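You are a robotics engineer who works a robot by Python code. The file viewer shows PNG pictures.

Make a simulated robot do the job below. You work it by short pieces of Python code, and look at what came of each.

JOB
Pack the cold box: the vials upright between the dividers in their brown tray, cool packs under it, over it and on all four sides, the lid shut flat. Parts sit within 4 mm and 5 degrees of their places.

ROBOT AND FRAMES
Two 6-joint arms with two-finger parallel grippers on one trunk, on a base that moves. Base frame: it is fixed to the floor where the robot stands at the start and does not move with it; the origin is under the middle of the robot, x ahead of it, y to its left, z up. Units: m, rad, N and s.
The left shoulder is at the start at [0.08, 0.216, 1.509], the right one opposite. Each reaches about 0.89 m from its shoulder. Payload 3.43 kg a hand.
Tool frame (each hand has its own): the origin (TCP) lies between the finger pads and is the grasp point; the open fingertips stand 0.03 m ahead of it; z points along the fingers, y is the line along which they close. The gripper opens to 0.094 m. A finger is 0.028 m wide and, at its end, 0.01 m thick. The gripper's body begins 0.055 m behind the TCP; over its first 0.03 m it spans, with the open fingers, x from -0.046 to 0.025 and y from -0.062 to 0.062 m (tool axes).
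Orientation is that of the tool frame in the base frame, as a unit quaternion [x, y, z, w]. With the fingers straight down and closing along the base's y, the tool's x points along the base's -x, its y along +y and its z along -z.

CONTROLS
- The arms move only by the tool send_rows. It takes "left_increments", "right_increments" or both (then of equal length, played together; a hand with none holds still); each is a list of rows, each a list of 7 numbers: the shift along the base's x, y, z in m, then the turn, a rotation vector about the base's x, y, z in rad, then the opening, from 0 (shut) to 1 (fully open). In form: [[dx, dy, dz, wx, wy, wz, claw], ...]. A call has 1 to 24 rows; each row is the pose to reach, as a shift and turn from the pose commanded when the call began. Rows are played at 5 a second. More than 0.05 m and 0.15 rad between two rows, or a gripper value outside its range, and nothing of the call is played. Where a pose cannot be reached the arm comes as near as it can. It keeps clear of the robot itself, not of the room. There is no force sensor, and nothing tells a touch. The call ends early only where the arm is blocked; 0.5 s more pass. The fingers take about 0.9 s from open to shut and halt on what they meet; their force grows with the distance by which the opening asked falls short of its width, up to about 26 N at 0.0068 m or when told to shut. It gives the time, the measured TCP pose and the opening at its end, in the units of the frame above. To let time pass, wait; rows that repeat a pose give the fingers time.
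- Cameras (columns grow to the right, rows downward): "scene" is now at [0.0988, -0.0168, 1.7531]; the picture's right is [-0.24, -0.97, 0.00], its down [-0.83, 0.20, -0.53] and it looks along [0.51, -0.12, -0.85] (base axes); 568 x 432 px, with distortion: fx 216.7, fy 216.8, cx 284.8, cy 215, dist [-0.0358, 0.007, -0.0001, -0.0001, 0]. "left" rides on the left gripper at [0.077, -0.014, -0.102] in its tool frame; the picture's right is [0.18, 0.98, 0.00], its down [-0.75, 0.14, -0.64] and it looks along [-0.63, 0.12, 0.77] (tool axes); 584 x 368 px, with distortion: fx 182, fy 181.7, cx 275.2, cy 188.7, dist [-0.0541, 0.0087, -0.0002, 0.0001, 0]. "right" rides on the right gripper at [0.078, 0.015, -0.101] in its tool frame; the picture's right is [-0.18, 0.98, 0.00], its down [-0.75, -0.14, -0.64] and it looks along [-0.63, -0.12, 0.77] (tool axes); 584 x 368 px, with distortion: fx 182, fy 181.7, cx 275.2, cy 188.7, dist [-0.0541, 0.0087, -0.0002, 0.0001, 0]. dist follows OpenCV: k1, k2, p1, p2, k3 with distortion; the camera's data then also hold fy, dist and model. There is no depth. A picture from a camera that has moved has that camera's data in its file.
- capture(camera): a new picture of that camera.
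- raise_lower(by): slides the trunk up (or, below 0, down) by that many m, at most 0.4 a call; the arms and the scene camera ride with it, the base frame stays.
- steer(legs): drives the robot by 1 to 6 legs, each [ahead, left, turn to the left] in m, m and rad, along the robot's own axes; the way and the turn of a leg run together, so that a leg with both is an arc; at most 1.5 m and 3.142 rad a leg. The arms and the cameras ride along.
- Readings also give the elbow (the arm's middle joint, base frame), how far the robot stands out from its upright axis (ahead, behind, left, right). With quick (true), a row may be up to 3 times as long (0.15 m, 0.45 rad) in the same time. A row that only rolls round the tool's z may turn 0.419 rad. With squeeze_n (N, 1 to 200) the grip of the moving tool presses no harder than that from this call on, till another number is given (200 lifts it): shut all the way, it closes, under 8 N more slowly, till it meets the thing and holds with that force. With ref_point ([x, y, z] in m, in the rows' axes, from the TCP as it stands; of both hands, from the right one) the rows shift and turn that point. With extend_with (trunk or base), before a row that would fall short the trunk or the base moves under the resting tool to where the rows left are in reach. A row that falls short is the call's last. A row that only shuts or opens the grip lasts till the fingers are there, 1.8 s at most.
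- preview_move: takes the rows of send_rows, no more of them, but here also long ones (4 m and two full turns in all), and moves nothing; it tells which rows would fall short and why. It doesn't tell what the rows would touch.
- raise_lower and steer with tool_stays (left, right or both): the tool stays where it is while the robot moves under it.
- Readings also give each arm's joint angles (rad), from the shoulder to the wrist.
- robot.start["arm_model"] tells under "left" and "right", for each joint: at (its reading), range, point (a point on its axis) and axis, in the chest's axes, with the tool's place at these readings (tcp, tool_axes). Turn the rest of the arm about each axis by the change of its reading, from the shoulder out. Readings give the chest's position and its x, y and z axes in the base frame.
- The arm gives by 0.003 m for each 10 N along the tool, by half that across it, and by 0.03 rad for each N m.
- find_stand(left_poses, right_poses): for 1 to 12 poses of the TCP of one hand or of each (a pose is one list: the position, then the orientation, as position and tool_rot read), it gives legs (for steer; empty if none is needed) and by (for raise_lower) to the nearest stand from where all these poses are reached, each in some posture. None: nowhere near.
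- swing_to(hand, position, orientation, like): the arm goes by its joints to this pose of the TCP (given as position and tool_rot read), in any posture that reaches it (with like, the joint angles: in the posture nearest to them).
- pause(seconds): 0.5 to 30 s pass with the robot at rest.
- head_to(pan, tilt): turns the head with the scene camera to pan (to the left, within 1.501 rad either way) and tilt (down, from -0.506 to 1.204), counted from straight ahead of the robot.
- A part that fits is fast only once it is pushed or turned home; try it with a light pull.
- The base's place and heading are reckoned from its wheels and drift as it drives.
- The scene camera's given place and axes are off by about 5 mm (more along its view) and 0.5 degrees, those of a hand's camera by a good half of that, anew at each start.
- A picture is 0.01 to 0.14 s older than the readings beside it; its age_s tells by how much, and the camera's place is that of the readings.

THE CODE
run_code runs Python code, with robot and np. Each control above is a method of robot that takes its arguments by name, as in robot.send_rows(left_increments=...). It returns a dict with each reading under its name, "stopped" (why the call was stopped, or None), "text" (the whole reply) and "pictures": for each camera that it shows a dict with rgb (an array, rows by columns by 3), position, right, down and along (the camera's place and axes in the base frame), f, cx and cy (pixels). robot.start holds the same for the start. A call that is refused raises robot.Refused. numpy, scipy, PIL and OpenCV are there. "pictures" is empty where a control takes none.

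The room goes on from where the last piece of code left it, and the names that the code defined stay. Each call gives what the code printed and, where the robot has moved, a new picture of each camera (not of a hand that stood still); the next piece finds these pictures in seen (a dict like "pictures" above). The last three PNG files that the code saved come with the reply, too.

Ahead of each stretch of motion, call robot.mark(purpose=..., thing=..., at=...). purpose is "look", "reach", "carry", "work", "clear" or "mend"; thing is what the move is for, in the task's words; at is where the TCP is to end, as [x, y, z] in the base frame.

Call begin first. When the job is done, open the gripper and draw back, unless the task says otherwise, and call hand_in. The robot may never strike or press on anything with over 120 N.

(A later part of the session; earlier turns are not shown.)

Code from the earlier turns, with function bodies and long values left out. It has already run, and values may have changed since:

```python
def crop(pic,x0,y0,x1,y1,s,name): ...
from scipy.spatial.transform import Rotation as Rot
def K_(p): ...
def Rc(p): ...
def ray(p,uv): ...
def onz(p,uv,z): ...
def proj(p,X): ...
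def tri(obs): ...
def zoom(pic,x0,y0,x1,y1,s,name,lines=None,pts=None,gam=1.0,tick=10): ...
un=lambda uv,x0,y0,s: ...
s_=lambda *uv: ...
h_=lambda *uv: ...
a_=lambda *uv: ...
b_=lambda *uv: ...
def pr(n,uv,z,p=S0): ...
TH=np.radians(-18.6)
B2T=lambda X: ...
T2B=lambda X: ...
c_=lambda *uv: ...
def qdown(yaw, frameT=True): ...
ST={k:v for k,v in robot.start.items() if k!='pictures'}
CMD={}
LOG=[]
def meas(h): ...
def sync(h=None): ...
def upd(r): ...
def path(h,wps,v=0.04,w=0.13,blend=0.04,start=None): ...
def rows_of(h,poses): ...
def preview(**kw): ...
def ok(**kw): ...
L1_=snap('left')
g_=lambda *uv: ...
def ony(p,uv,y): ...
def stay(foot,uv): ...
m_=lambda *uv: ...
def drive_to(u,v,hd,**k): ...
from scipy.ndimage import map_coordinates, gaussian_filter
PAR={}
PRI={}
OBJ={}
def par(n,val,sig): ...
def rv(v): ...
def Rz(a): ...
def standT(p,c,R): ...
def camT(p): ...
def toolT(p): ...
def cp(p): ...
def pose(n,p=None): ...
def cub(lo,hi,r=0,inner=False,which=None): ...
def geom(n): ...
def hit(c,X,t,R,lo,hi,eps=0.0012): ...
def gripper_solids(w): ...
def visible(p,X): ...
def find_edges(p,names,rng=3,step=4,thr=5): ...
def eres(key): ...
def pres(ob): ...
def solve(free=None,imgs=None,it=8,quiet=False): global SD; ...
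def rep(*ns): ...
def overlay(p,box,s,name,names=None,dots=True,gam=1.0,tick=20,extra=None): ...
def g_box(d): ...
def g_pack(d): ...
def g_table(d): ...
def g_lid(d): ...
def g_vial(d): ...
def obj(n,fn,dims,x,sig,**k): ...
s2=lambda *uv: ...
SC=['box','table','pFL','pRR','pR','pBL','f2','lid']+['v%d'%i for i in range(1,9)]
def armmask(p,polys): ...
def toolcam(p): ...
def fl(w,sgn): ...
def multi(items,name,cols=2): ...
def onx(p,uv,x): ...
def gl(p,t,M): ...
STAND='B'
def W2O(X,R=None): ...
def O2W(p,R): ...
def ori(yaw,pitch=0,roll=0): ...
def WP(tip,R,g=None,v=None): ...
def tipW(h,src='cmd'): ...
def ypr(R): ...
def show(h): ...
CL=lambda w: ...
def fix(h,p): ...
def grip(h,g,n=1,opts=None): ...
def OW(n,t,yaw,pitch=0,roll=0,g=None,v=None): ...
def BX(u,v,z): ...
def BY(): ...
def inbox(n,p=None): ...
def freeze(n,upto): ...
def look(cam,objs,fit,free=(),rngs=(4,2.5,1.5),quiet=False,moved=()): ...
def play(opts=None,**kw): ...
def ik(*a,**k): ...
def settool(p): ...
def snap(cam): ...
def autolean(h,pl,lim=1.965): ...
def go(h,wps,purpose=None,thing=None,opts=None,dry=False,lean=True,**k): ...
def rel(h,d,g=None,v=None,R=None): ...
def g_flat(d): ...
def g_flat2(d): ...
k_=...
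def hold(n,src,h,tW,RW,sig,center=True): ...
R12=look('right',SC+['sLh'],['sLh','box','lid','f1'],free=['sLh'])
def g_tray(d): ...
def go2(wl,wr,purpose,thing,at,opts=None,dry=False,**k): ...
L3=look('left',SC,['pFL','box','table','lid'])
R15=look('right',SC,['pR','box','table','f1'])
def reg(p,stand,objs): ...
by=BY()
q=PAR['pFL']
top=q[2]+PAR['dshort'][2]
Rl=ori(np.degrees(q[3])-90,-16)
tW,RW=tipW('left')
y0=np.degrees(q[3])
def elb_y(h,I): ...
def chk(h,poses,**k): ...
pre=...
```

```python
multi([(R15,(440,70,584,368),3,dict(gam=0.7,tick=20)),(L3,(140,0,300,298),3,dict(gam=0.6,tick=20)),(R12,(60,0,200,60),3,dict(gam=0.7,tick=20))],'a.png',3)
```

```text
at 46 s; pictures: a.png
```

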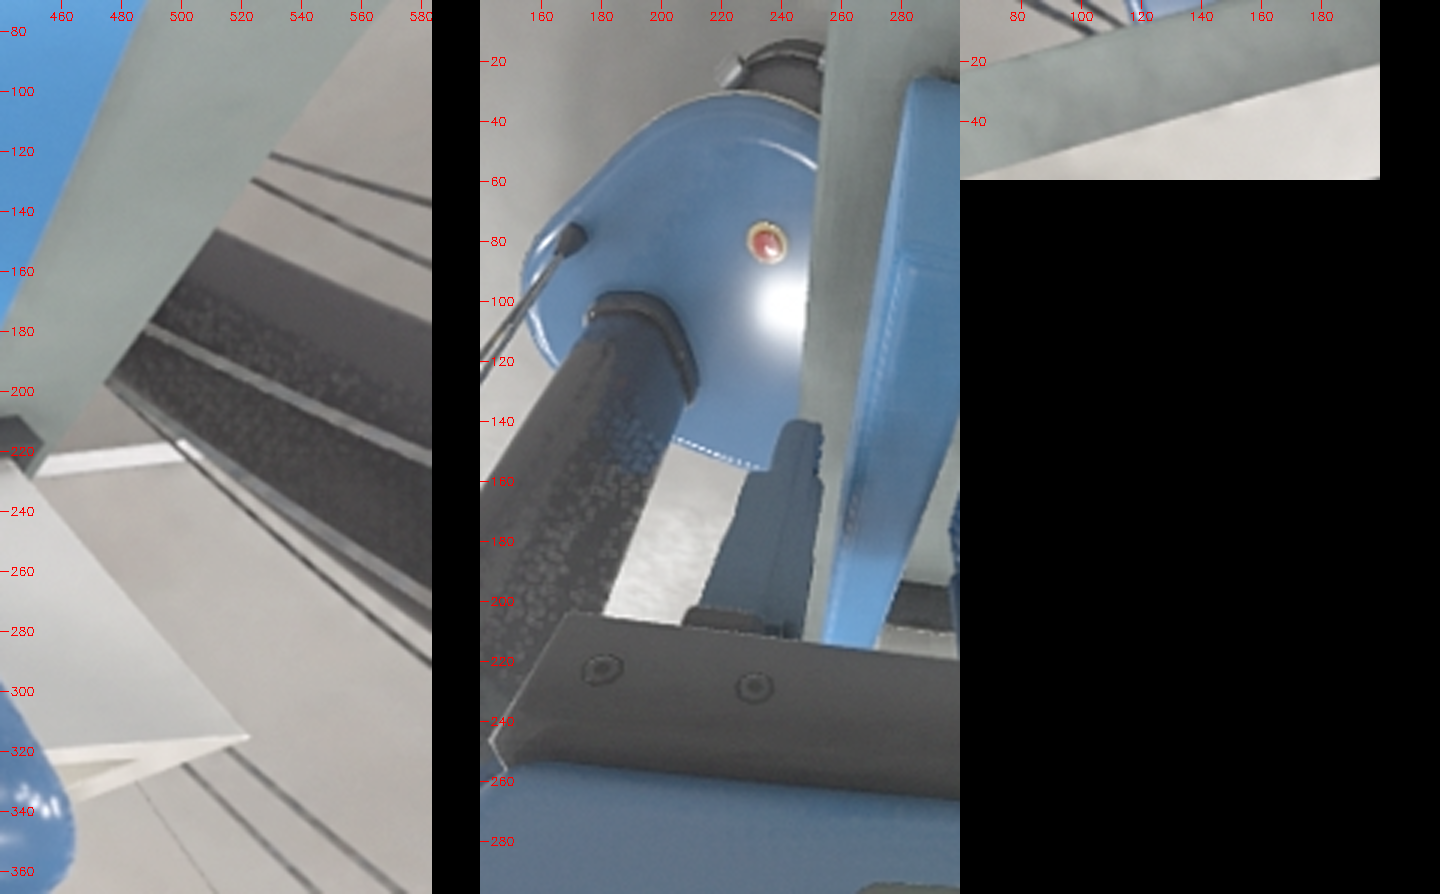

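```python
bx,by_,bh=ST['robot x, y, heading']
def plane(p,a,b,pose_):
    n=np.cross(ray(p,a),ray(p,b)); n/=np.linalg.norm(n); M=Rz(-pose_[2]); return M@n, M@(p['position']-[pose_[0],pose_[1],0])
F1=np.array([0.2216,0.108,0.286]);F2=np.array([0.1507,-0.1644,0.285])
W15=[((529,121),(583,138)),((523,129),(583,158.5)),((488,178.5),(583,223)),((490,209),(583,269)),((497,217),(583,291))]
pl15=[plane(R15,a,b,(bx,by_,bh)) for a,b in W15]
for n,c in pl15: print(round(n@(F1-c),3),round(n@(F2-c),3))
pa=[plane(L1_,g_(611,335),k_(*uv),(0.0023,-0.0017,0.002)) for uv in [(886,520),(832,513)]]
for j,(n1,c1) in enumerate(pa):
    for i,(n,c) in enumerate(pl15):
        if abs(n@(F1-c))<0.03:
            d=np.cross(n1,n); print(j,i,[F1+d*(z-F1[2])/d[2] for z in (0.72,1.3)])
```

```text
0.438 0.174
0.454 0.201
0.25 0.005
0.213 -0.017
0.271 0.052
Traceback (most recent call last):
  File "code40", line 9, in <module>
    pa=[plane(L1_,g_(611,335),k_(*uv),(0.0023,-0.0017,0.002)) for uv in [(886,520),(832,513)]]
                              ~~^^^^^
TypeError: 'tuple' object is not callable
at 46 s; pictures: none, as the robot has not moved
```

```python
W15=[((500.5,324),(546,367)),((516,319),(573.5,367))]
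pl15=[plane(R15,a,b,(bx,by_,bh)) for a,b in W15]
for n,c in pl15: print(round(n@(F1-c),3),round(n@(F2-c),3))
pa=[plane(L1_,un((611,335),0,0,2.4),un(uv,0,80,4),(0.0023,-0.0017,0.002)) for uv in [(886,520),(832,513)]]
for j,(n1,c1) in enumerate(pa):
    for i,(n,c) in enumerate(pl15):
        d=np.cross(n1,n); print(j,i,[F1+d*(z-F1[2])/d[2] for z in (0.72,1.3)])
```

```text
-0.013 -0.194
0.001 -0.189
0 0 [array([0.1452, 0.06  , 0.72  ]), array([ 0.0432, -0.0041,  1.3   ])]
0 1 [array([0.14  , 0.0499, 0.72  ]), array([ 0.031 , -0.0278,  1.3   ])]
1 0 [array([0.1249, 0.1007, 0.72  ]), array([-0.0044,  0.091 ,  1.3   ])]
1 1 [array([0.1174, 0.0902, 0.72  ]), array([-0.0218,  0.0665,  1.3   ])]
at 46 s; pictures: none, as the robot has not moved
```

```python
p=PAR['pR']; top=p[2]+PAR['dlong'][2]; Rr=ori(np.degrees(p[3])+90)
go('right',[WP([p[0],p[1],top-0.0135],Rr,None,0.012)],'reach','long cool pack')
tW,RW=tipW('right'); grip('right',0)
hold('lFh','pR','right',tW,RW,[.002,.0007,.002,.01,.01,.02])
yr=np.degrees(p[3])
wl=pre[:3]+[OW('sRh',[0.72,0.42,0.958],y0+65),OW('sRh',[0.75,0.24,0.962],y0+125)]
wr=[OW('lFh',[p[0],p[1],0.79],yr,v=0.025),OW('lFh',[p[0],p[1]+0.01,0.88],yr,v=0.035),OW('lFh',[0.875,-0.12,0.958],yr+5,v=0.03)]
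go2(wl,wr,'carry','short and long cool packs','left')
L4=look('left',SC+['sRh'],['sRh','box','f1','sL','table'],free=['sRh']); R16=look('right',SC+['lFh'],['lFh','box','f1','sL','table','lid'],free=['lFh'])
rep('im%d'%L4['id'],'sRh','im%d'%R16['id'],'lFh')
overlay(L4,(60,0,584,260),2.6,'a.png'); overlay(R16,(0,0,584,260),2.5,'b.png')
```

```text
chk right n 4 reach 0.082 bend 1.482 roll 1.98 2.0 elbow z 1.16 elbow y 0.277
PREVIEW every row is in reach
right tip [ 0.8241 -0.2424  0.8402] ypr [90.05  0.12  0.23] w 0.0399 | err mm,mrad [ 0.4  4.3  1.7 -2.1  4.  -3.1] | q [0.597, 0.187, 0.0, 1.234, -0.005, -1.424, -1.962] chest 1.5082 t 47.2
right tip [ 0.8242 -0.2424  0.8399] ypr [90.05  0.21  0.29] w 0.0199 | err mm,mrad [ 0.5  4.3  1.4 -3.7  5.1 -3.1] | q [0.597, 0.188, 0.0, 1.232, -0.005, -1.424, -1.96] chest 1.5082 t 48.2
lFh [-0.      0.      0.1172]
lean deg [0.  0.2 2.2 4.2 6.2 8.  9.4 8.3 6.2 4.2 2.2 0.2 0.  0.  0.  0.  0.  0.  0.  0.  0.  0.  0. ]
lean deg [0.  0.  0.  0.  0.  0.  0.  0.3 2.3 4.4 5.3]
chk left n 23 reach 0.176 bend 1.965 roll -2.59 0.89 elbow z 1.144 elbow y 0.174
chk right n 11 reach 0.092 bend 1.965 roll 1.75 1.98 elbow z 1.156 elbow y 0.25
PREVIEW every row is in reach
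left tip [0.7485 0.2381 1.0536] ypr [ 35.06 -16.06   0.23] w 0.0195 | err mm,mrad [-1.5 -1.9  4.2  3.9  1.4 -0.9] | q [-0.592, 0.105, 0.0, 1.997, -0.255, -1.936, 0.887] chest 1.5095 t 53.9
right tip [ 0.8769 -0.1173  1.0469] ypr [94.82  1.03 -5.02] w 0.0199 | err mm,mrad [-0.8  3.   1.6 -1.8  2.7 -6.4] | q [0.278, 0.222, 0.0, 1.845, -0.003, -1.976, -1.728] chest 1.5095 t 53.9
fit n 345 median abs 0.263
fit n 364 median abs 0.187
im25 [-0.0029 -0.0031 -0.0026  0.0026 -0.0028  0.0026] sd mm [0.]
sRh [ 0.0233 -0.0005  0.1128  0.002   0.0051 -0.0014] sd mm [0.]
im26 [-0.     -0.0002 -0.0016  0.0019 -0.0011 -0.002 ] sd mm [0.4 0.7 0.5 1.3 1.1 1.1]
lFh [ 0.0004 -0.0001  0.1169 -0.0009 -0.0023  0.0106] sd mm [ 1.2  0.2  1.8  3.4  4.4 16.3]
at 54 s; pictures: scene, right, left, a.png, b.png
```

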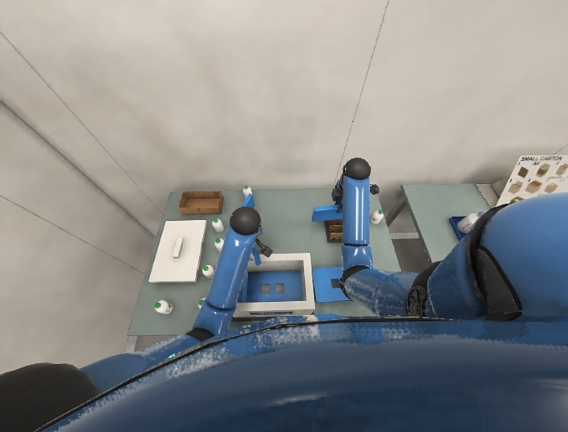

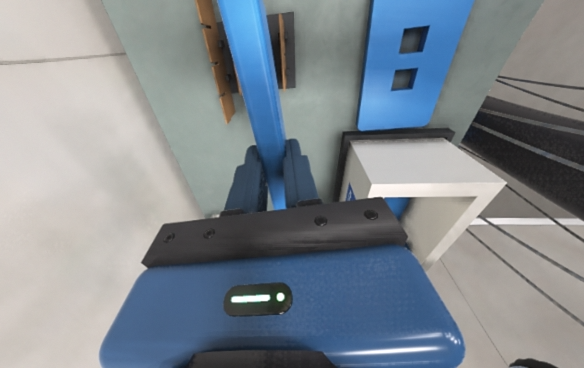

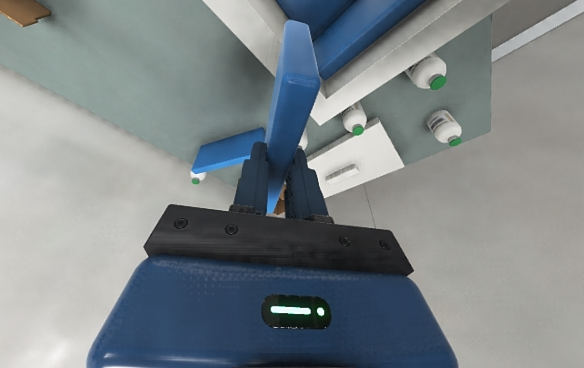

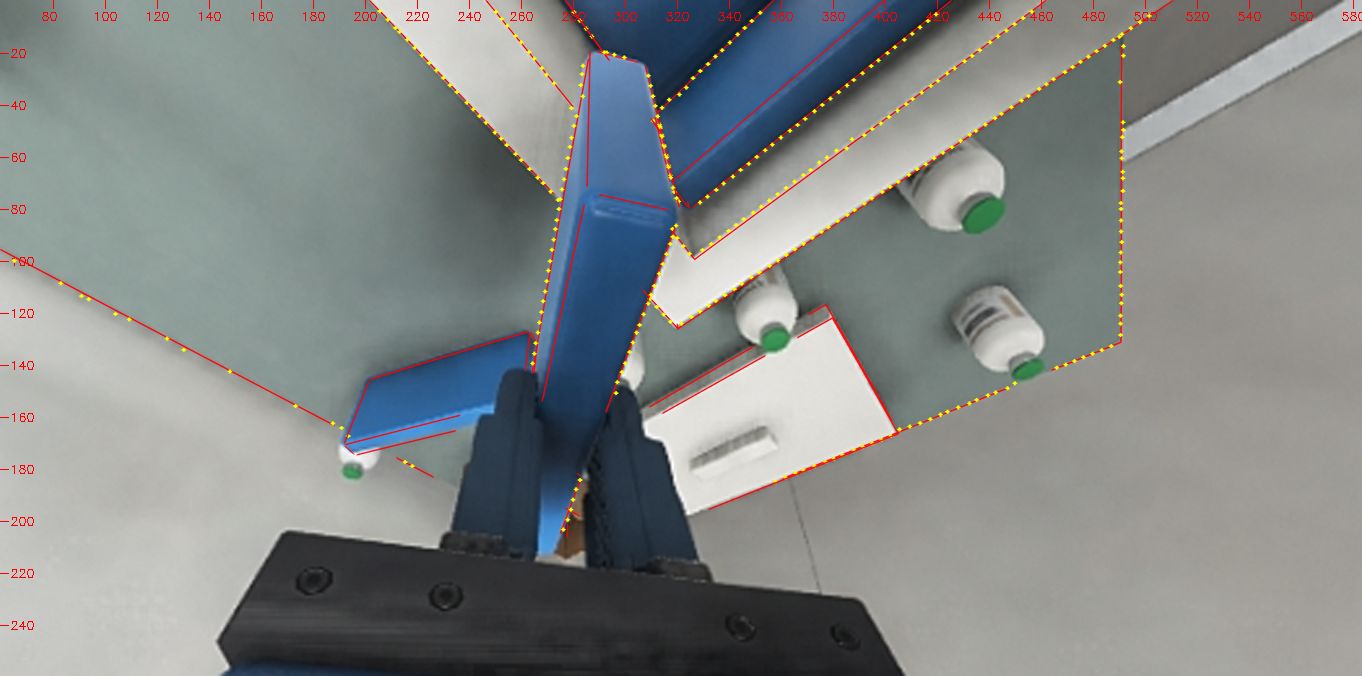

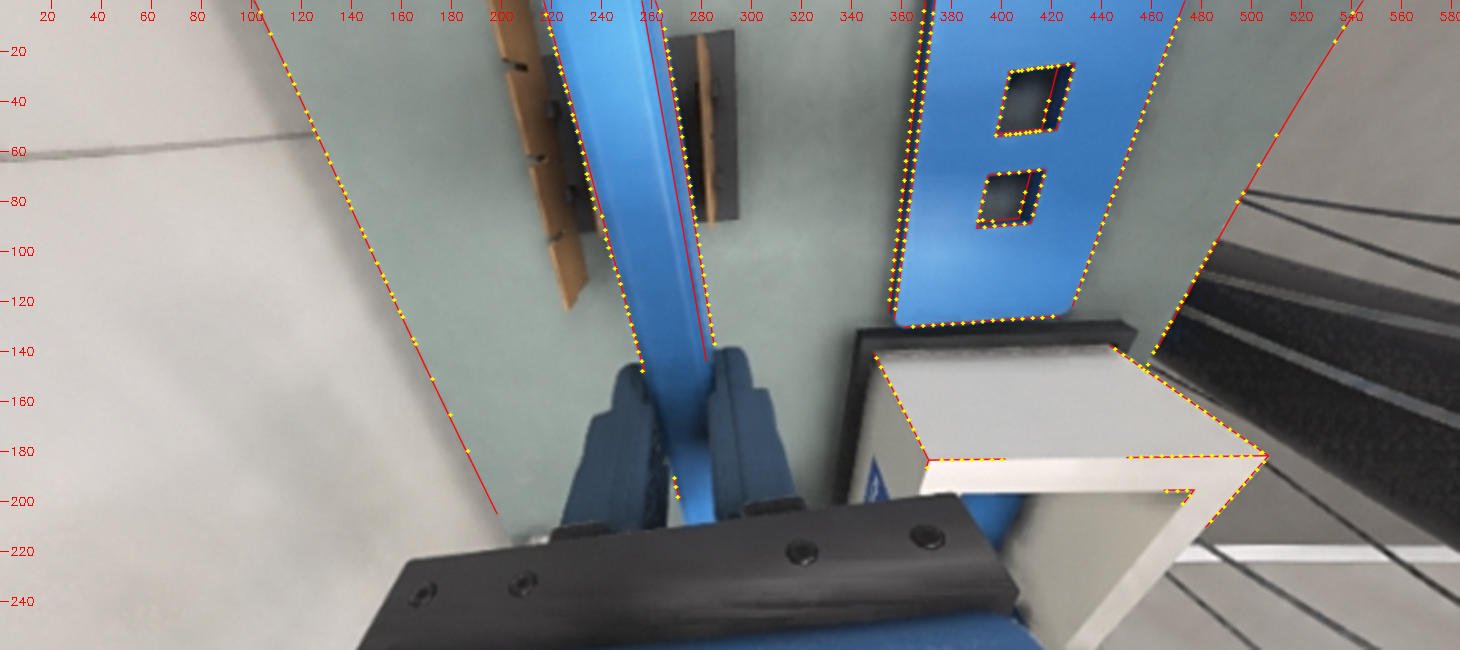

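```python
def drive_to(u,v,hd,new,**k):
    global STAND
    x,y,h=ST['robot x, y, heading']; tgt=W2O([u,v,0]); th=TH+np.radians(hd)-PAR['st'+STAND][2]-h
    d=Rot.from_euler('z',-h-th/2).apply(tgt-[x,y,0]); s=np.sin(th/2)/(th/2) if abs(th)>1e-4 else 1
    leg=[float(d[0]/s),float(d[1]/s),float(th)]; print('leg',leg)
    r=upd(robot.steer(legs=[leg],**k)); print('stopped',r['stopped'],'t',ST['t']); sync()
    par('st'+new,PAR['st'+STAND],[.01,.01,.02]); STAND=new
    x,y,h=ST['robot x, y, heading']; print('base T',O2W(np.array([x,y,0]),Rot.identity())[0],np.degrees(h-TH))
for h,p_ in (('left',L4),('right',R16)): print(h,'actual-cmd',1000*(toolT(p_)[0]+0.03*toolT(p_)[1][:,2]-tipW(h)[0]))
robot.mark(purpose='carry',thing='short cool pack',at=[float(x) for x in W2O([0.66,0.05,1.08])])
drive_to(0.297,0.30,-38,'A')
S6=look('scene',SC,['box','table','f1'],free=['stA'],rngs=(6,4,2,1.5)); rep('stA')
L5=look('left',SC+['sRh'],['sRh','box','f1','sL','table'],free=['sRh'],rngs=(5,3,1.5)); R17=look('right',SC+['lFh'],['lFh','box','f1','table'],free=['lFh'],rngs=(5,3,1.5))
solve(free=['stA']+['im%d'%p_['id'] for p_ in (S6,L5,R17)],imgs=[p_['id'] for p_ in (S6,L5,R17)]); rep('stA',*['im%d'%p_['id'] for p_ in (S6,L5,R17)])
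inbox('sRh',L5); inbox('lFh',R17)
overlay(L5,(60,0,584,260),2.6,'a.png'); overlay(S6,(0,100,400,340),3.5,'b.png')
```

```text
left actual-cmd [-2.4347 -6.8955  3.4926]
right actual-cmd [-1.1037  1.859   1.7401]
leg [-0.06654991465311036, 0.18249502964541398, -0.8678563566287906]
stopped None t 56.8
base T [0.2968 0.2966 0.    ] -39.49792042626547
fit n 246 median abs 0.161
stA [ 0.002  -0.0018  0.0018] sd mm [1.5 1.6 2.3]
fit n 548 median abs 0.153
fit n 185 median abs 0.136
fit n 979 median abs 0.155
stA [ 0.0009 -0.0015  0.001 ] sd mm [1.  1.1 1.5]
im27 [-0.0002 -0.0004  0.0002 -0.0005 -0.0001 -0.0005] sd mm [0.9 0.9 0.7 1.  1.  1.5]
im28 [ 0.0008 -0.0032 -0.0008  0.0003 -0.0001  0.0008] sd mm [1.  0.6 0.8 1.  1.3 0.9]
im29 [-0.0007 -0.0002  0.0013  0.0018 -0.0014  0.0004] sd mm [1.3 1.3 0.9 2.4 2.1 2.2]
sRh in box [ 0.0286 -0.1145  0.9663] ypr [73.94 -0.13 -0.3 ]
lFh in box [-0.1595 -0.4442  0.9583] ypr [-46.07  -5.07  -1.95]
at 57 s; pictures: scene, right, left, a.png, b.png
```

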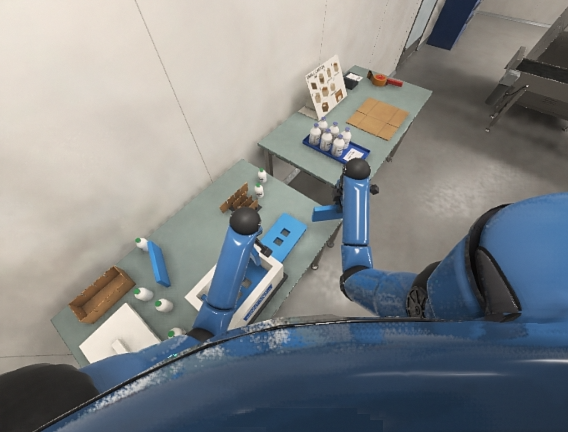

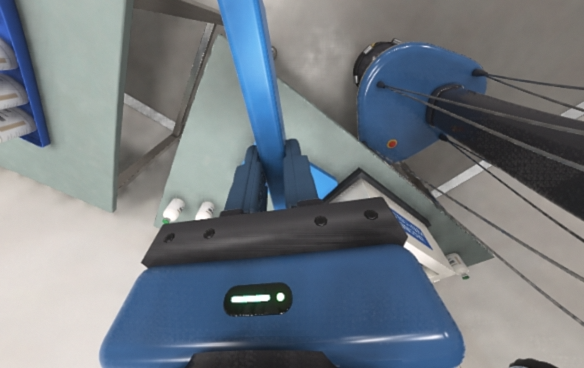

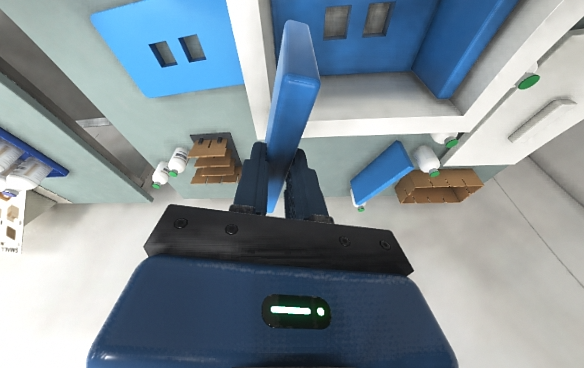

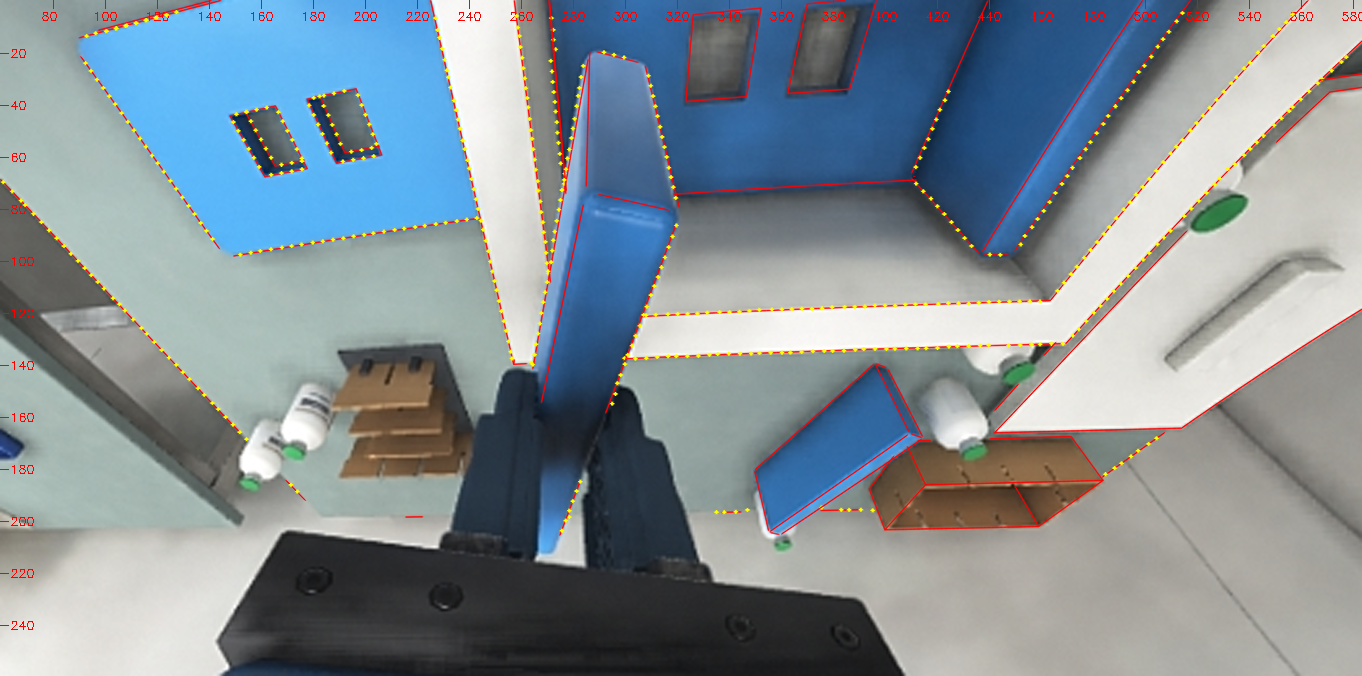

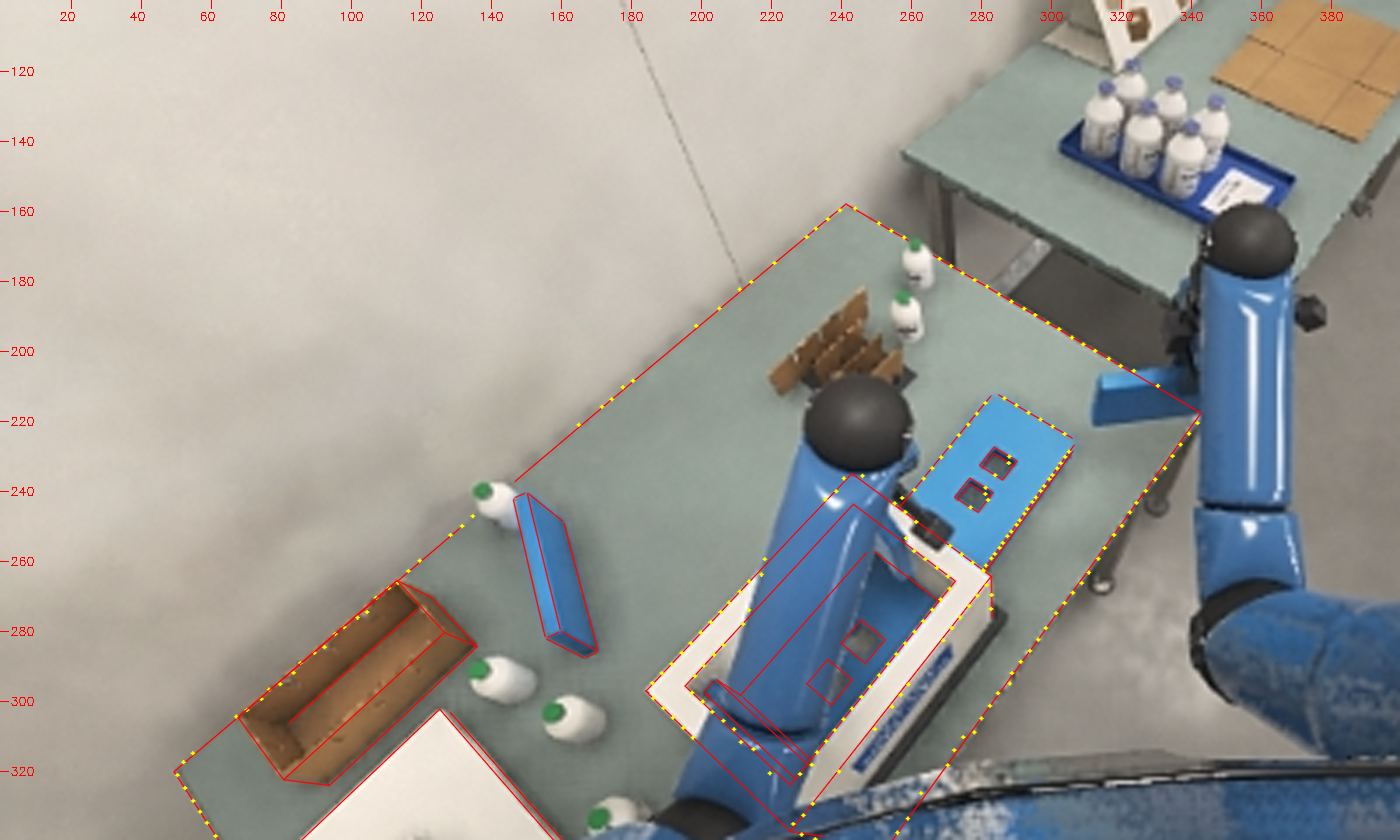

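```python
fix('left',L5); fix('right',R17)
go('left',[OW('sRh',BX(0.002,-0.106,0.955),90+by,7,v=0.02),OW('sRh',BX(0,-0.106,0.943),90+by,8,v=0.01)],'carry','short cool pack')
L6=look('left',SC+['sRh'],['sRh','box','f1','sL'],free=['sRh'])
rep('im%d'%L6['id'],'sRh'); inbox('sRh',L6)
overlay(L6,(60,0,584,260),2.6,'a.png')
```

```text
fix left [-1.5  0.3 -2.9] [-0.09  0.07  0.07]
fix right [ 1.7  0.4 -1.2] [-0.14  0.24 -0.09]
chk left n 5 reach 0.254 bend 1.916 roll 0.97 1.26 elbow z 1.145 elbow y 0.179
PREVIEW every row is in reach
left tip [0.64   0.061  1.0289] ypr [  2.18 -15.48  -8.04] w 0.0195 | err mm,mrad [ 2.6 -0.9  1.6  1.   2.9  1.9] | q [-0.646, -0.03, 0.0, 2.059, -0.243, -1.827, 1.267] chest 1.5084 t 58.3
fit n 565 median abs 0.193
im30 [ 0.0003 -0.0021  0.0008 -0.0006  0.0018  0.0005] sd mm [0.2 0.2 0.1 0.7 0.5 0.4]
sRh [ 0.0231 -0.0006  0.1114  0.0038  0.0028 -0.0031] sd mm [0.3 0.2 1.6 3.  3.9 4.9]
sRh in box [-0.0005 -0.1054  0.9417] ypr [90.07  7.63  0.1 ]
at 58 s; pictures: scene, left, a.png
```

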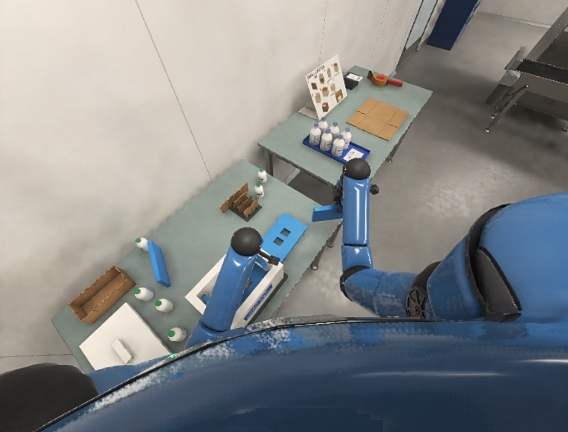

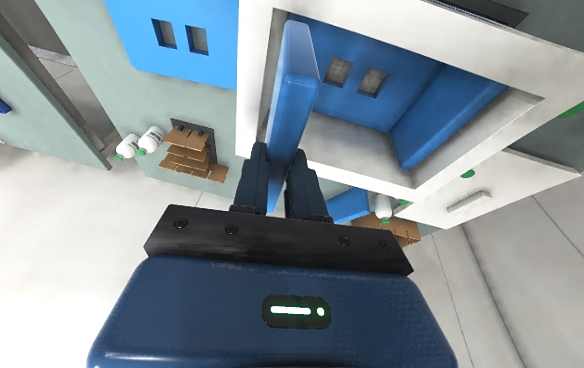

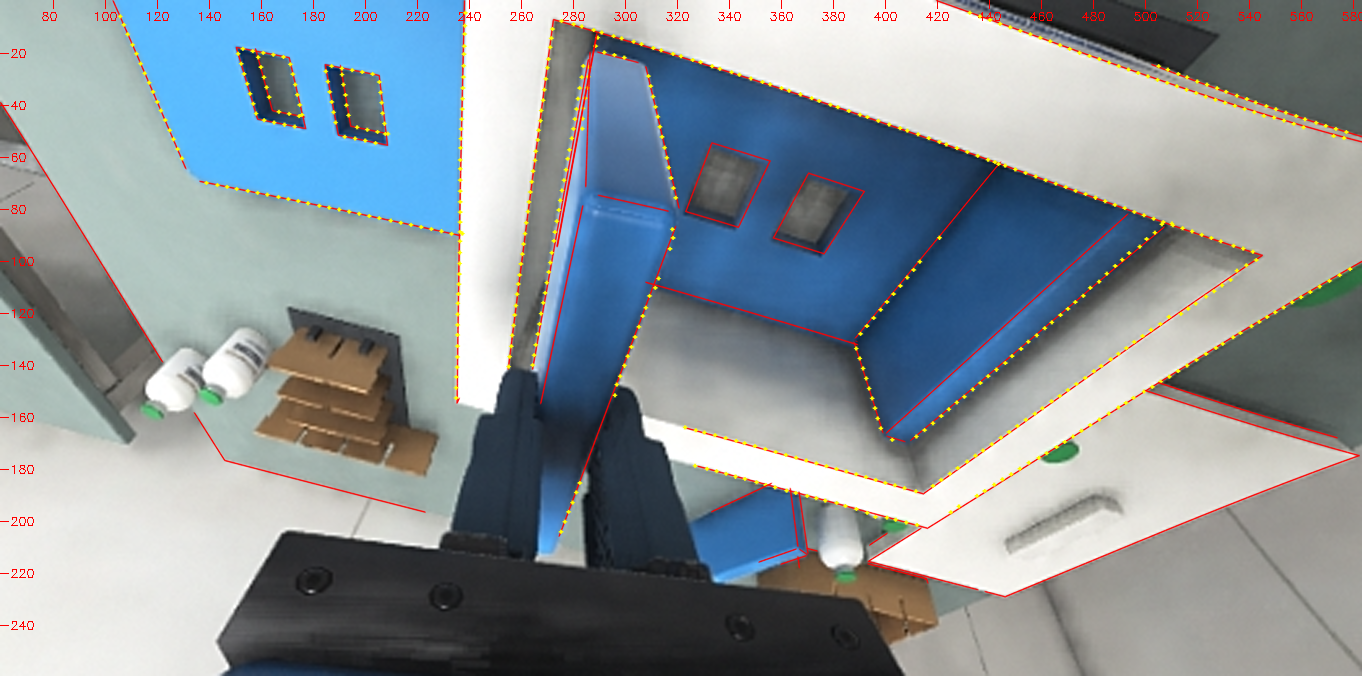

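```python
PAR['sRh'][:3]=[0.0235,-0.0005,0.113]; PRI['sRh']=(PAR['sRh'].copy(),np.array([.001,.0005,.0005,.01,.01,.01]))
fix('left',L6)
go('left',[OW('sRh',BX(0,-0.107,0.93),90+by,8.3,v=0.008),OW('sRh',BX(0,-0.109,0.90),90+by,8.8,v=0.02),OW('sRh',BX(0,-0.111,0.84),90+by,8.8,v=0.03),OW('sRh',BX(0,-0.1165,0.811),90+by,8.8,v=0.015)],'carry','short cool pack')
L7=look('left',SC+['sRh'],['sRh','box','sL'],free=['sRh'])
rep('im%d'%L7['id'],'sRh'); inbox('sRh',L7)
overlay(L7,(60,0,584,260),2.6,'a.png')
```

```text
fix left [-0.3  0.1 -1.8] [0.06 0.09 0.29]
chk left n 8 reach 0.172 bend 1.8 roll 1.27 1.37 elbow z 1.144 elbow y 0.201
PREVIEW every row is in reach
left tip [0.6392 0.0522 0.9007] ypr [  2.48 -15.88  -9.31] w 0.0195 | err mm,mrad [ 1.8 -0.6  4.5 -4.3 -5.1 -0.2] | q [-0.654, -0.066, 0.0, 1.693, -0.239, -1.415, 1.375] chest 1.5084 t 60.2
fit n 233 median abs 0.237
im31 [ 0.0008 -0.0021  0.0018  0.0007  0.0037  0.0001] sd mm [0.2 0.3 0.1 2.  1.1 1.3]
sRh [ 0.0235 -0.0002  0.113   0.0016  0.0056 -0.0012] sd mm [1.  0.3 0.5 4.6 3.3 9.5]
sRh in box [ 0.0019 -0.116   0.813 ] ypr [90.23  9.01  0.06]
at 60 s; pictures: scene, left, a.png
```

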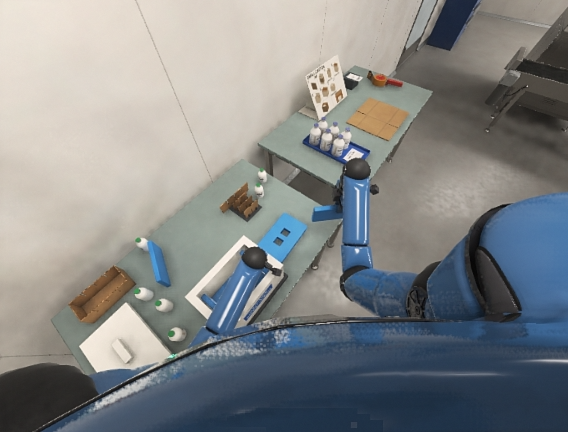

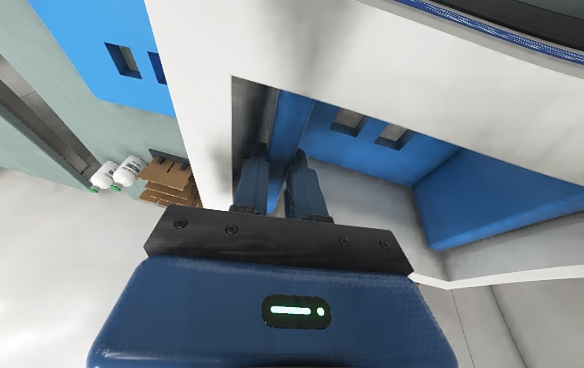

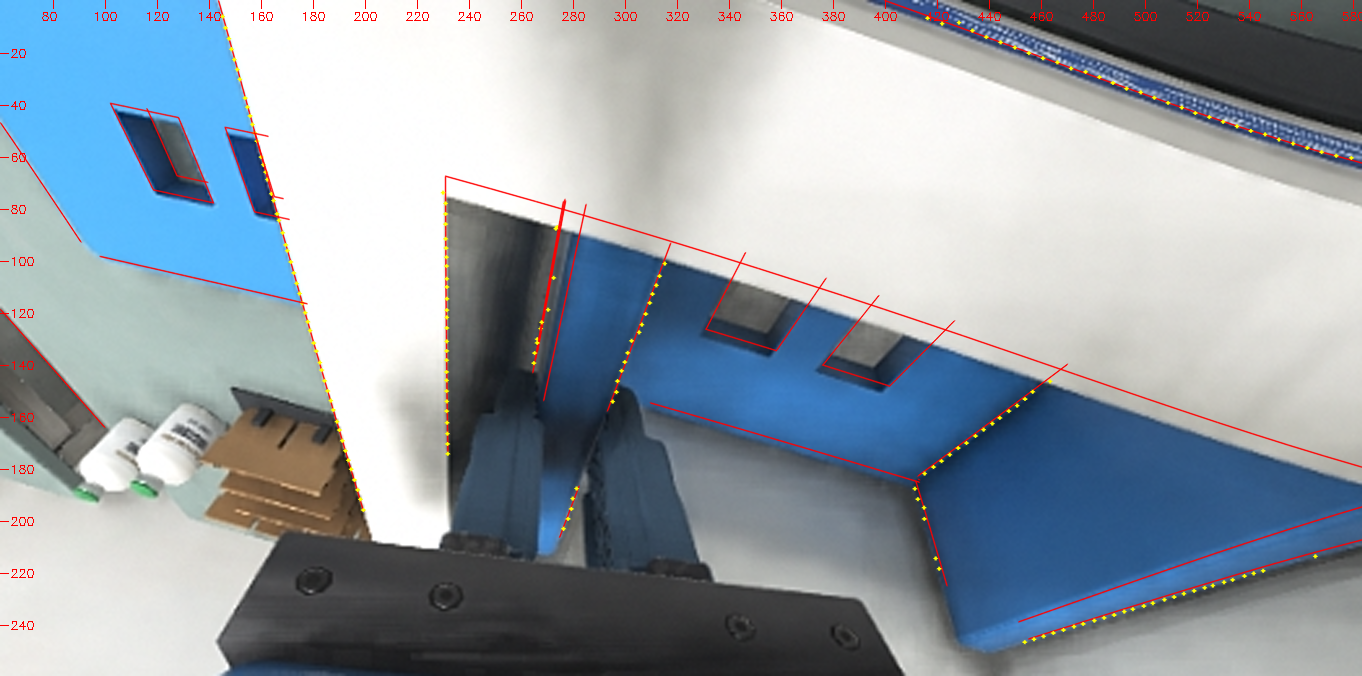

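```python
def refit(p,fit,free=(),rngs=(10,6,3,1.5)):
    for rng in rngs:
        find_edges(p,fit,rng=rng); solve(free=['im%d'%p['id']]+list(free),imgs=[p['id']],quiet=rng!=rngs[-1])
PAR['im31'][:]=[0,-0.005,0,0,0,0]
refit(L7,['sRh','box','sL','f1'],['sRh'],rngs=(5,3,1.5))
rep('im31','sRh'); inbox('sRh',L7)
overlay(L7,(60,0,584,260),2.6,'a.png')
```

```text
fit n 442 median abs 0.134
im31 [ 0.0015 -0.0035 -0.0005 -0.0001  0.0025 -0.0002] sd mm [0.1 0.1 0.1 0.7 0.5 0.4]
sRh [ 0.0235 -0.0002  0.113   0.0019  0.0057 -0.0012] sd mm [1.  0.3 0.5 4.6 3.3 9.5]
sRh in box [-0.0007 -0.116   0.8132] ypr [90.17  9.06 -0.01]
at 60 s; pictures: a.png
```

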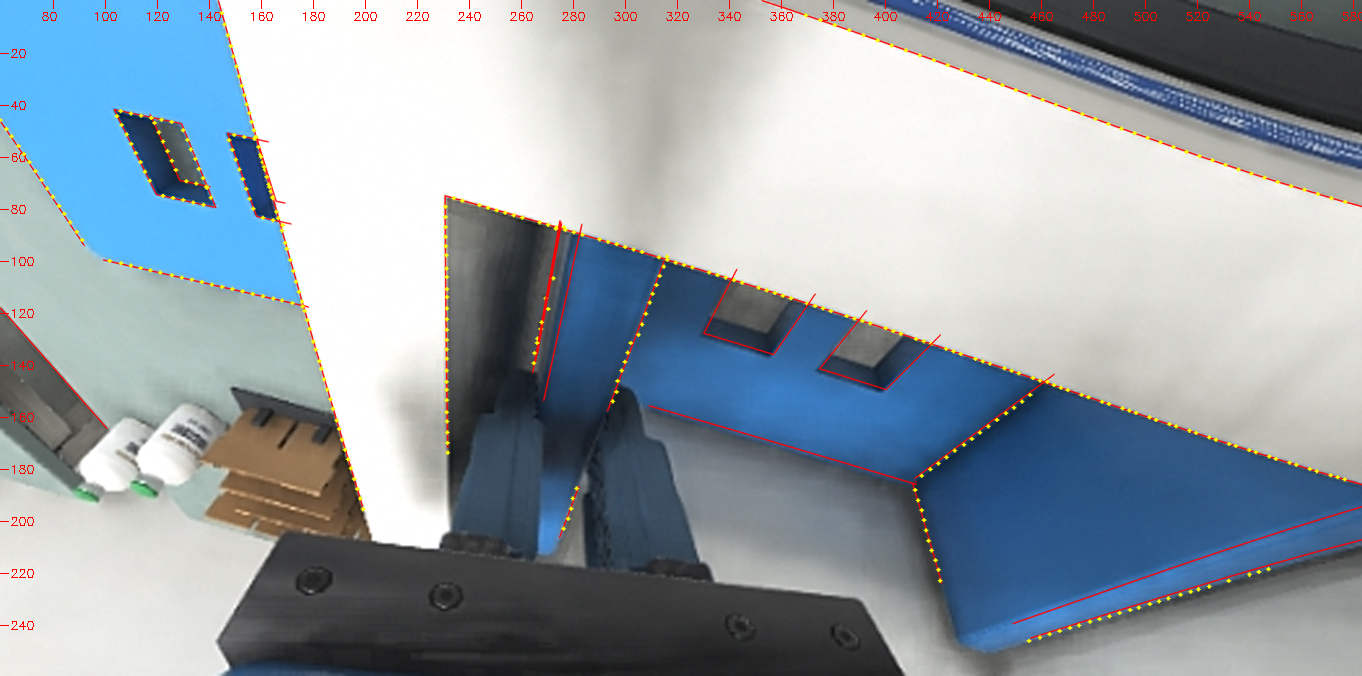

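```python
def look(cam,objs,fit,free=(),rngs=(5,3,1.5),quiet=False,moved=()):
    p=snap(cam); keep={n:(PRI[n][0].copy(),PRI[n][1].copy()) for n in free if n in OBJ and OBJ[n].get('hand')}
    for n in set(moved)|set(keep): freeze(n,p['id'])
    PRI.update(keep); reg(p,STAND,objs)
    prev=[o for o in LOG[:-1] if o['cam']==cam and 'im%d'%o['id'] in PAR]
    if prev and np.linalg.norm(prev[-1]['position']-p['position'])<0.2: PAR['im%d'%p['id']][:3]=PAR['im%d'%prev[-1]['id']][:3]
    for rng in rngs:
        find_edges(p,fit,rng=rng); solve(free=['im%d'%p['id']]+list(free),imgs=[p['id']],quiet=quiet or rng!=rngs[-1])
    return p
fix('left',L7)
go('left',[OW('sRh',BX(0,-0.1178,0.806),90+by,8.8,v=0.006),OW('sRh',BX(0,-0.1178,0.7995),90+by,8.8,v=0.005)],'carry','short cool pack')
robot.mark(purpose='clear',thing='short cool pack',at=[float(x) for x in CMD['left'][0]+[0,0,0.08]])
grip('left',CL(0.024))
go('left',[rel('left',[0,0,0.024],None,0.008),rel('left',[0,0.005,0.06],None,0.025),WP(BX(0.07,0.0,0.985),ori(-10,-8,0),CL(0.04))],'clear','short cool pack')
obj('sR',g_pack,'dshort',np.r_[BX(0,-0.1165,0.7986),np.pi/2+PAR['box'][3],0,0],[.003,.005,.001,.03,0,0]); SC.append('sR')
L8=look('left',SC,['sL','sR','box','f1'],free=['sR']); inbox('sR')
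overlay(L8,(0,0,584,260),2.5,'a.png')
```

```text
fix left [-0.9  0.3  2.2] [ 0.15 -0.12 -0.08]
chk left n 4 reach 0.162 bend 1.401 roll 1.38 1.38 elbow z 1.144 elbow y 0.204
PREVIEW every row is in reach
left tip [0.6409 0.0503 0.8915] ypr [  2.36 -16.01  -9.29] w 0.0195 | err mm,mrad [ 3.6 -0.6  6.8 -7.1 -5.3 -1.5] | q [-0.653, -0.058, 0.0, 1.648, -0.244, -1.379, 1.382] chest 1.5085 t 61.2
left tip [0.6386 0.0511 0.8858] ypr [  2.42 -15.4   -9.14] w 0.0237 | err mm,mrad [ 1.4  0.2  1.1 -5.1  5.5  0.3] | q [-0.648, -0.058, 0.0, 1.637, -0.234, -1.372, 1.377] chest 1.5077 t 62.5
chk left n 9 reach 0.166 bend 1.82 roll 0.74 1.38 elbow z 1.143 elbow y 0.205
PREVIEW every row is in reach
left tip [0.7106 0.1555 0.985 ] ypr [-10.11  -7.93  -0.45] w 0.0398 | err mm,mrad [ 2.6  0.1 -0.  -7.5  2.5 -3. ] | q [-0.255, -0.113, 0.0, 2.033, -0.091, -1.813, 0.738] chest 1.5077 t 65.3
fit n 446 median abs 0.25
sR in box [ 0.0018 -0.1184  0.799 ] ypr [89.95  0.    0.  ]
at 65 s; pictures: scene, left, a.png
```

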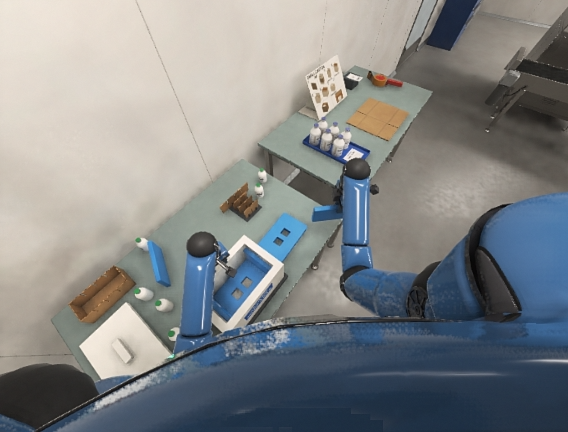

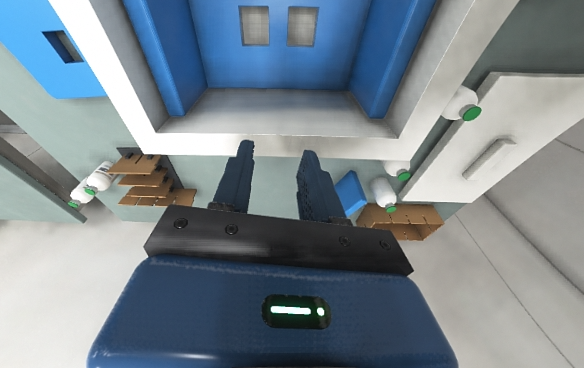

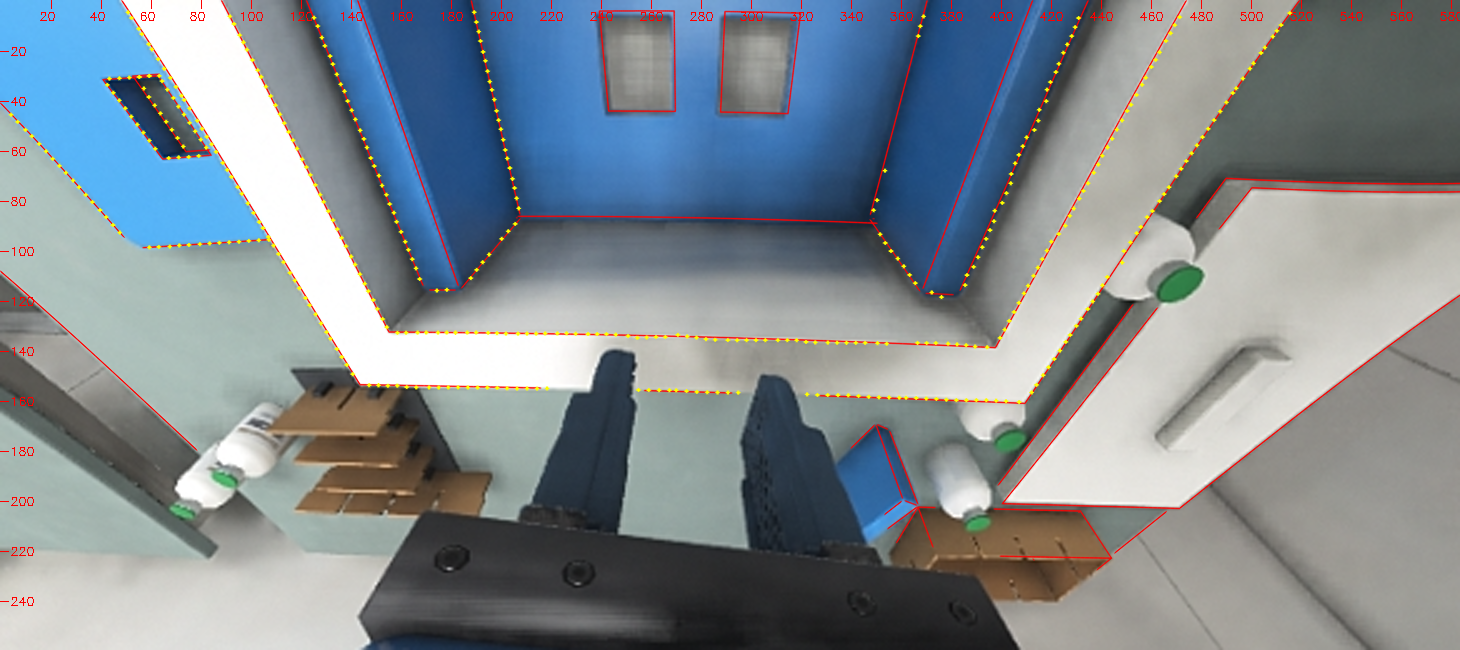

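```python
fix('left',L8)
p=PAR['pBL']; print(p); Rl=ori(np.degrees(p[3])-90,-14); top=p[2]+PAR['dlong'][2]
wl=[WP([0.88,0.25,0.975],ori(-20,-12)),WP([p[0]-0.01,p[1]+0.004,0.91],Rl),WP([p[0],p[1],0.868],Rl,None,0.02)]
VC=-0.0019
wr=[OW('lFh',[0.62,-0.12,0.962],-25,-3),OW('lFh',BX(0.05,-0.06,0.96),by,-7),OW('lFh',BX(0.054,VC,0.955),by,-8.5,v=0.025),OW('lFh',BX(0.054,VC,0.935),by,-8.5,v=0.015)]
wr[-1]=OW('lFh',BX(0.054,VC,0.944),by,-8.5,v=0.015)
go2(wl,wr,'carry','long cool pack','right')
R18=look('right',SC+['lFh'],['lFh','box','sL','sR','lid'],free=['lFh']); rep('im%d'%R18['id'],'lFh'); inbox('lFh',R18)
L9=look('left',SC,['pBL','table','tray']); rep('im%d'%L9['id']); t,M=toolT(L9); print('pack in tool',(pose('pBL')[0]+[0,0,PAR['dlong'][2]]-t)@M)
overlay(R18,(60,0,584,260),2.6,'a.png'); overlay(L9,(60,0,584,260),2.6,'b.png')
```

```text
fix left [ 0.7  2.9 -1.6] [-0.22  0.03 -0.74]
[1.0132 0.3041 0.7499 1.143  0.     0.    ]
lean deg [0.9 2.1 2.5 3.  3.2 3.  2.5 1.8 0.7 0.  0.  0.  0.  0.  0. ]
chk left n 12 reach 0.057 bend 1.787 roll -0.27 0.64 elbow z 1.143 elbow y 0.215
chk right n 15 reach 0.191 bend 1.965 roll 1.4 1.71 elbow z 1.158 elbow y 0.121
PREVIEW every row is in reach
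left tip [1.0158 0.3026 0.8717] ypr [-24.16 -14.     0.18] w 0.0398 | err mm,mrad [ 2.5 -1.5  3.7  2.8 -1.2  6.9] | q [0.503, 0.363, 0.0, 1.066, 0.054, -1.19, -0.25] chest 1.5077 t 69.4
right tip [0.6764 0.1527 1.0299] ypr [89.86 -0.9  -8.4 ] w 0.0199 | err mm,mrad [-2.5 -0.2 -0.2  3.2  1.   2. ] | q [-0.859, 0.232, 0.0, 1.77, -0.01, -1.854, -1.401] chest 1.5077 t 69.4
fit n 247 median abs 0.089
im33 [-0.0003 -0.0017  0.0002 -0.0013  0.0023 -0.0004] sd mm [0.7 0.7 0.5 2.1 2.1 2. ]
lFh [ 0.0002 -0.0002  0.1171 -0.0004 -0.0005  0.0073] sd mm [ 1.3  0.2  1.8  3.3  4.3 16.2]
lFh in box [ 0.0515 -0.0011  0.9429] ypr [ 0.2  -8.27  0.55]
fit n 244 median abs 0.249
im34 [ 0.0035 -0.0039  0.0003 -0.0003  0.0011 -0.0026] sd mm [0.2 0.6 0.3 1.9 0.8 0.8]
pack in tool [ 0.0036 -0.0018  0.0478]
at 69 s; pictures: scene, right, left, a.png, b.png
```

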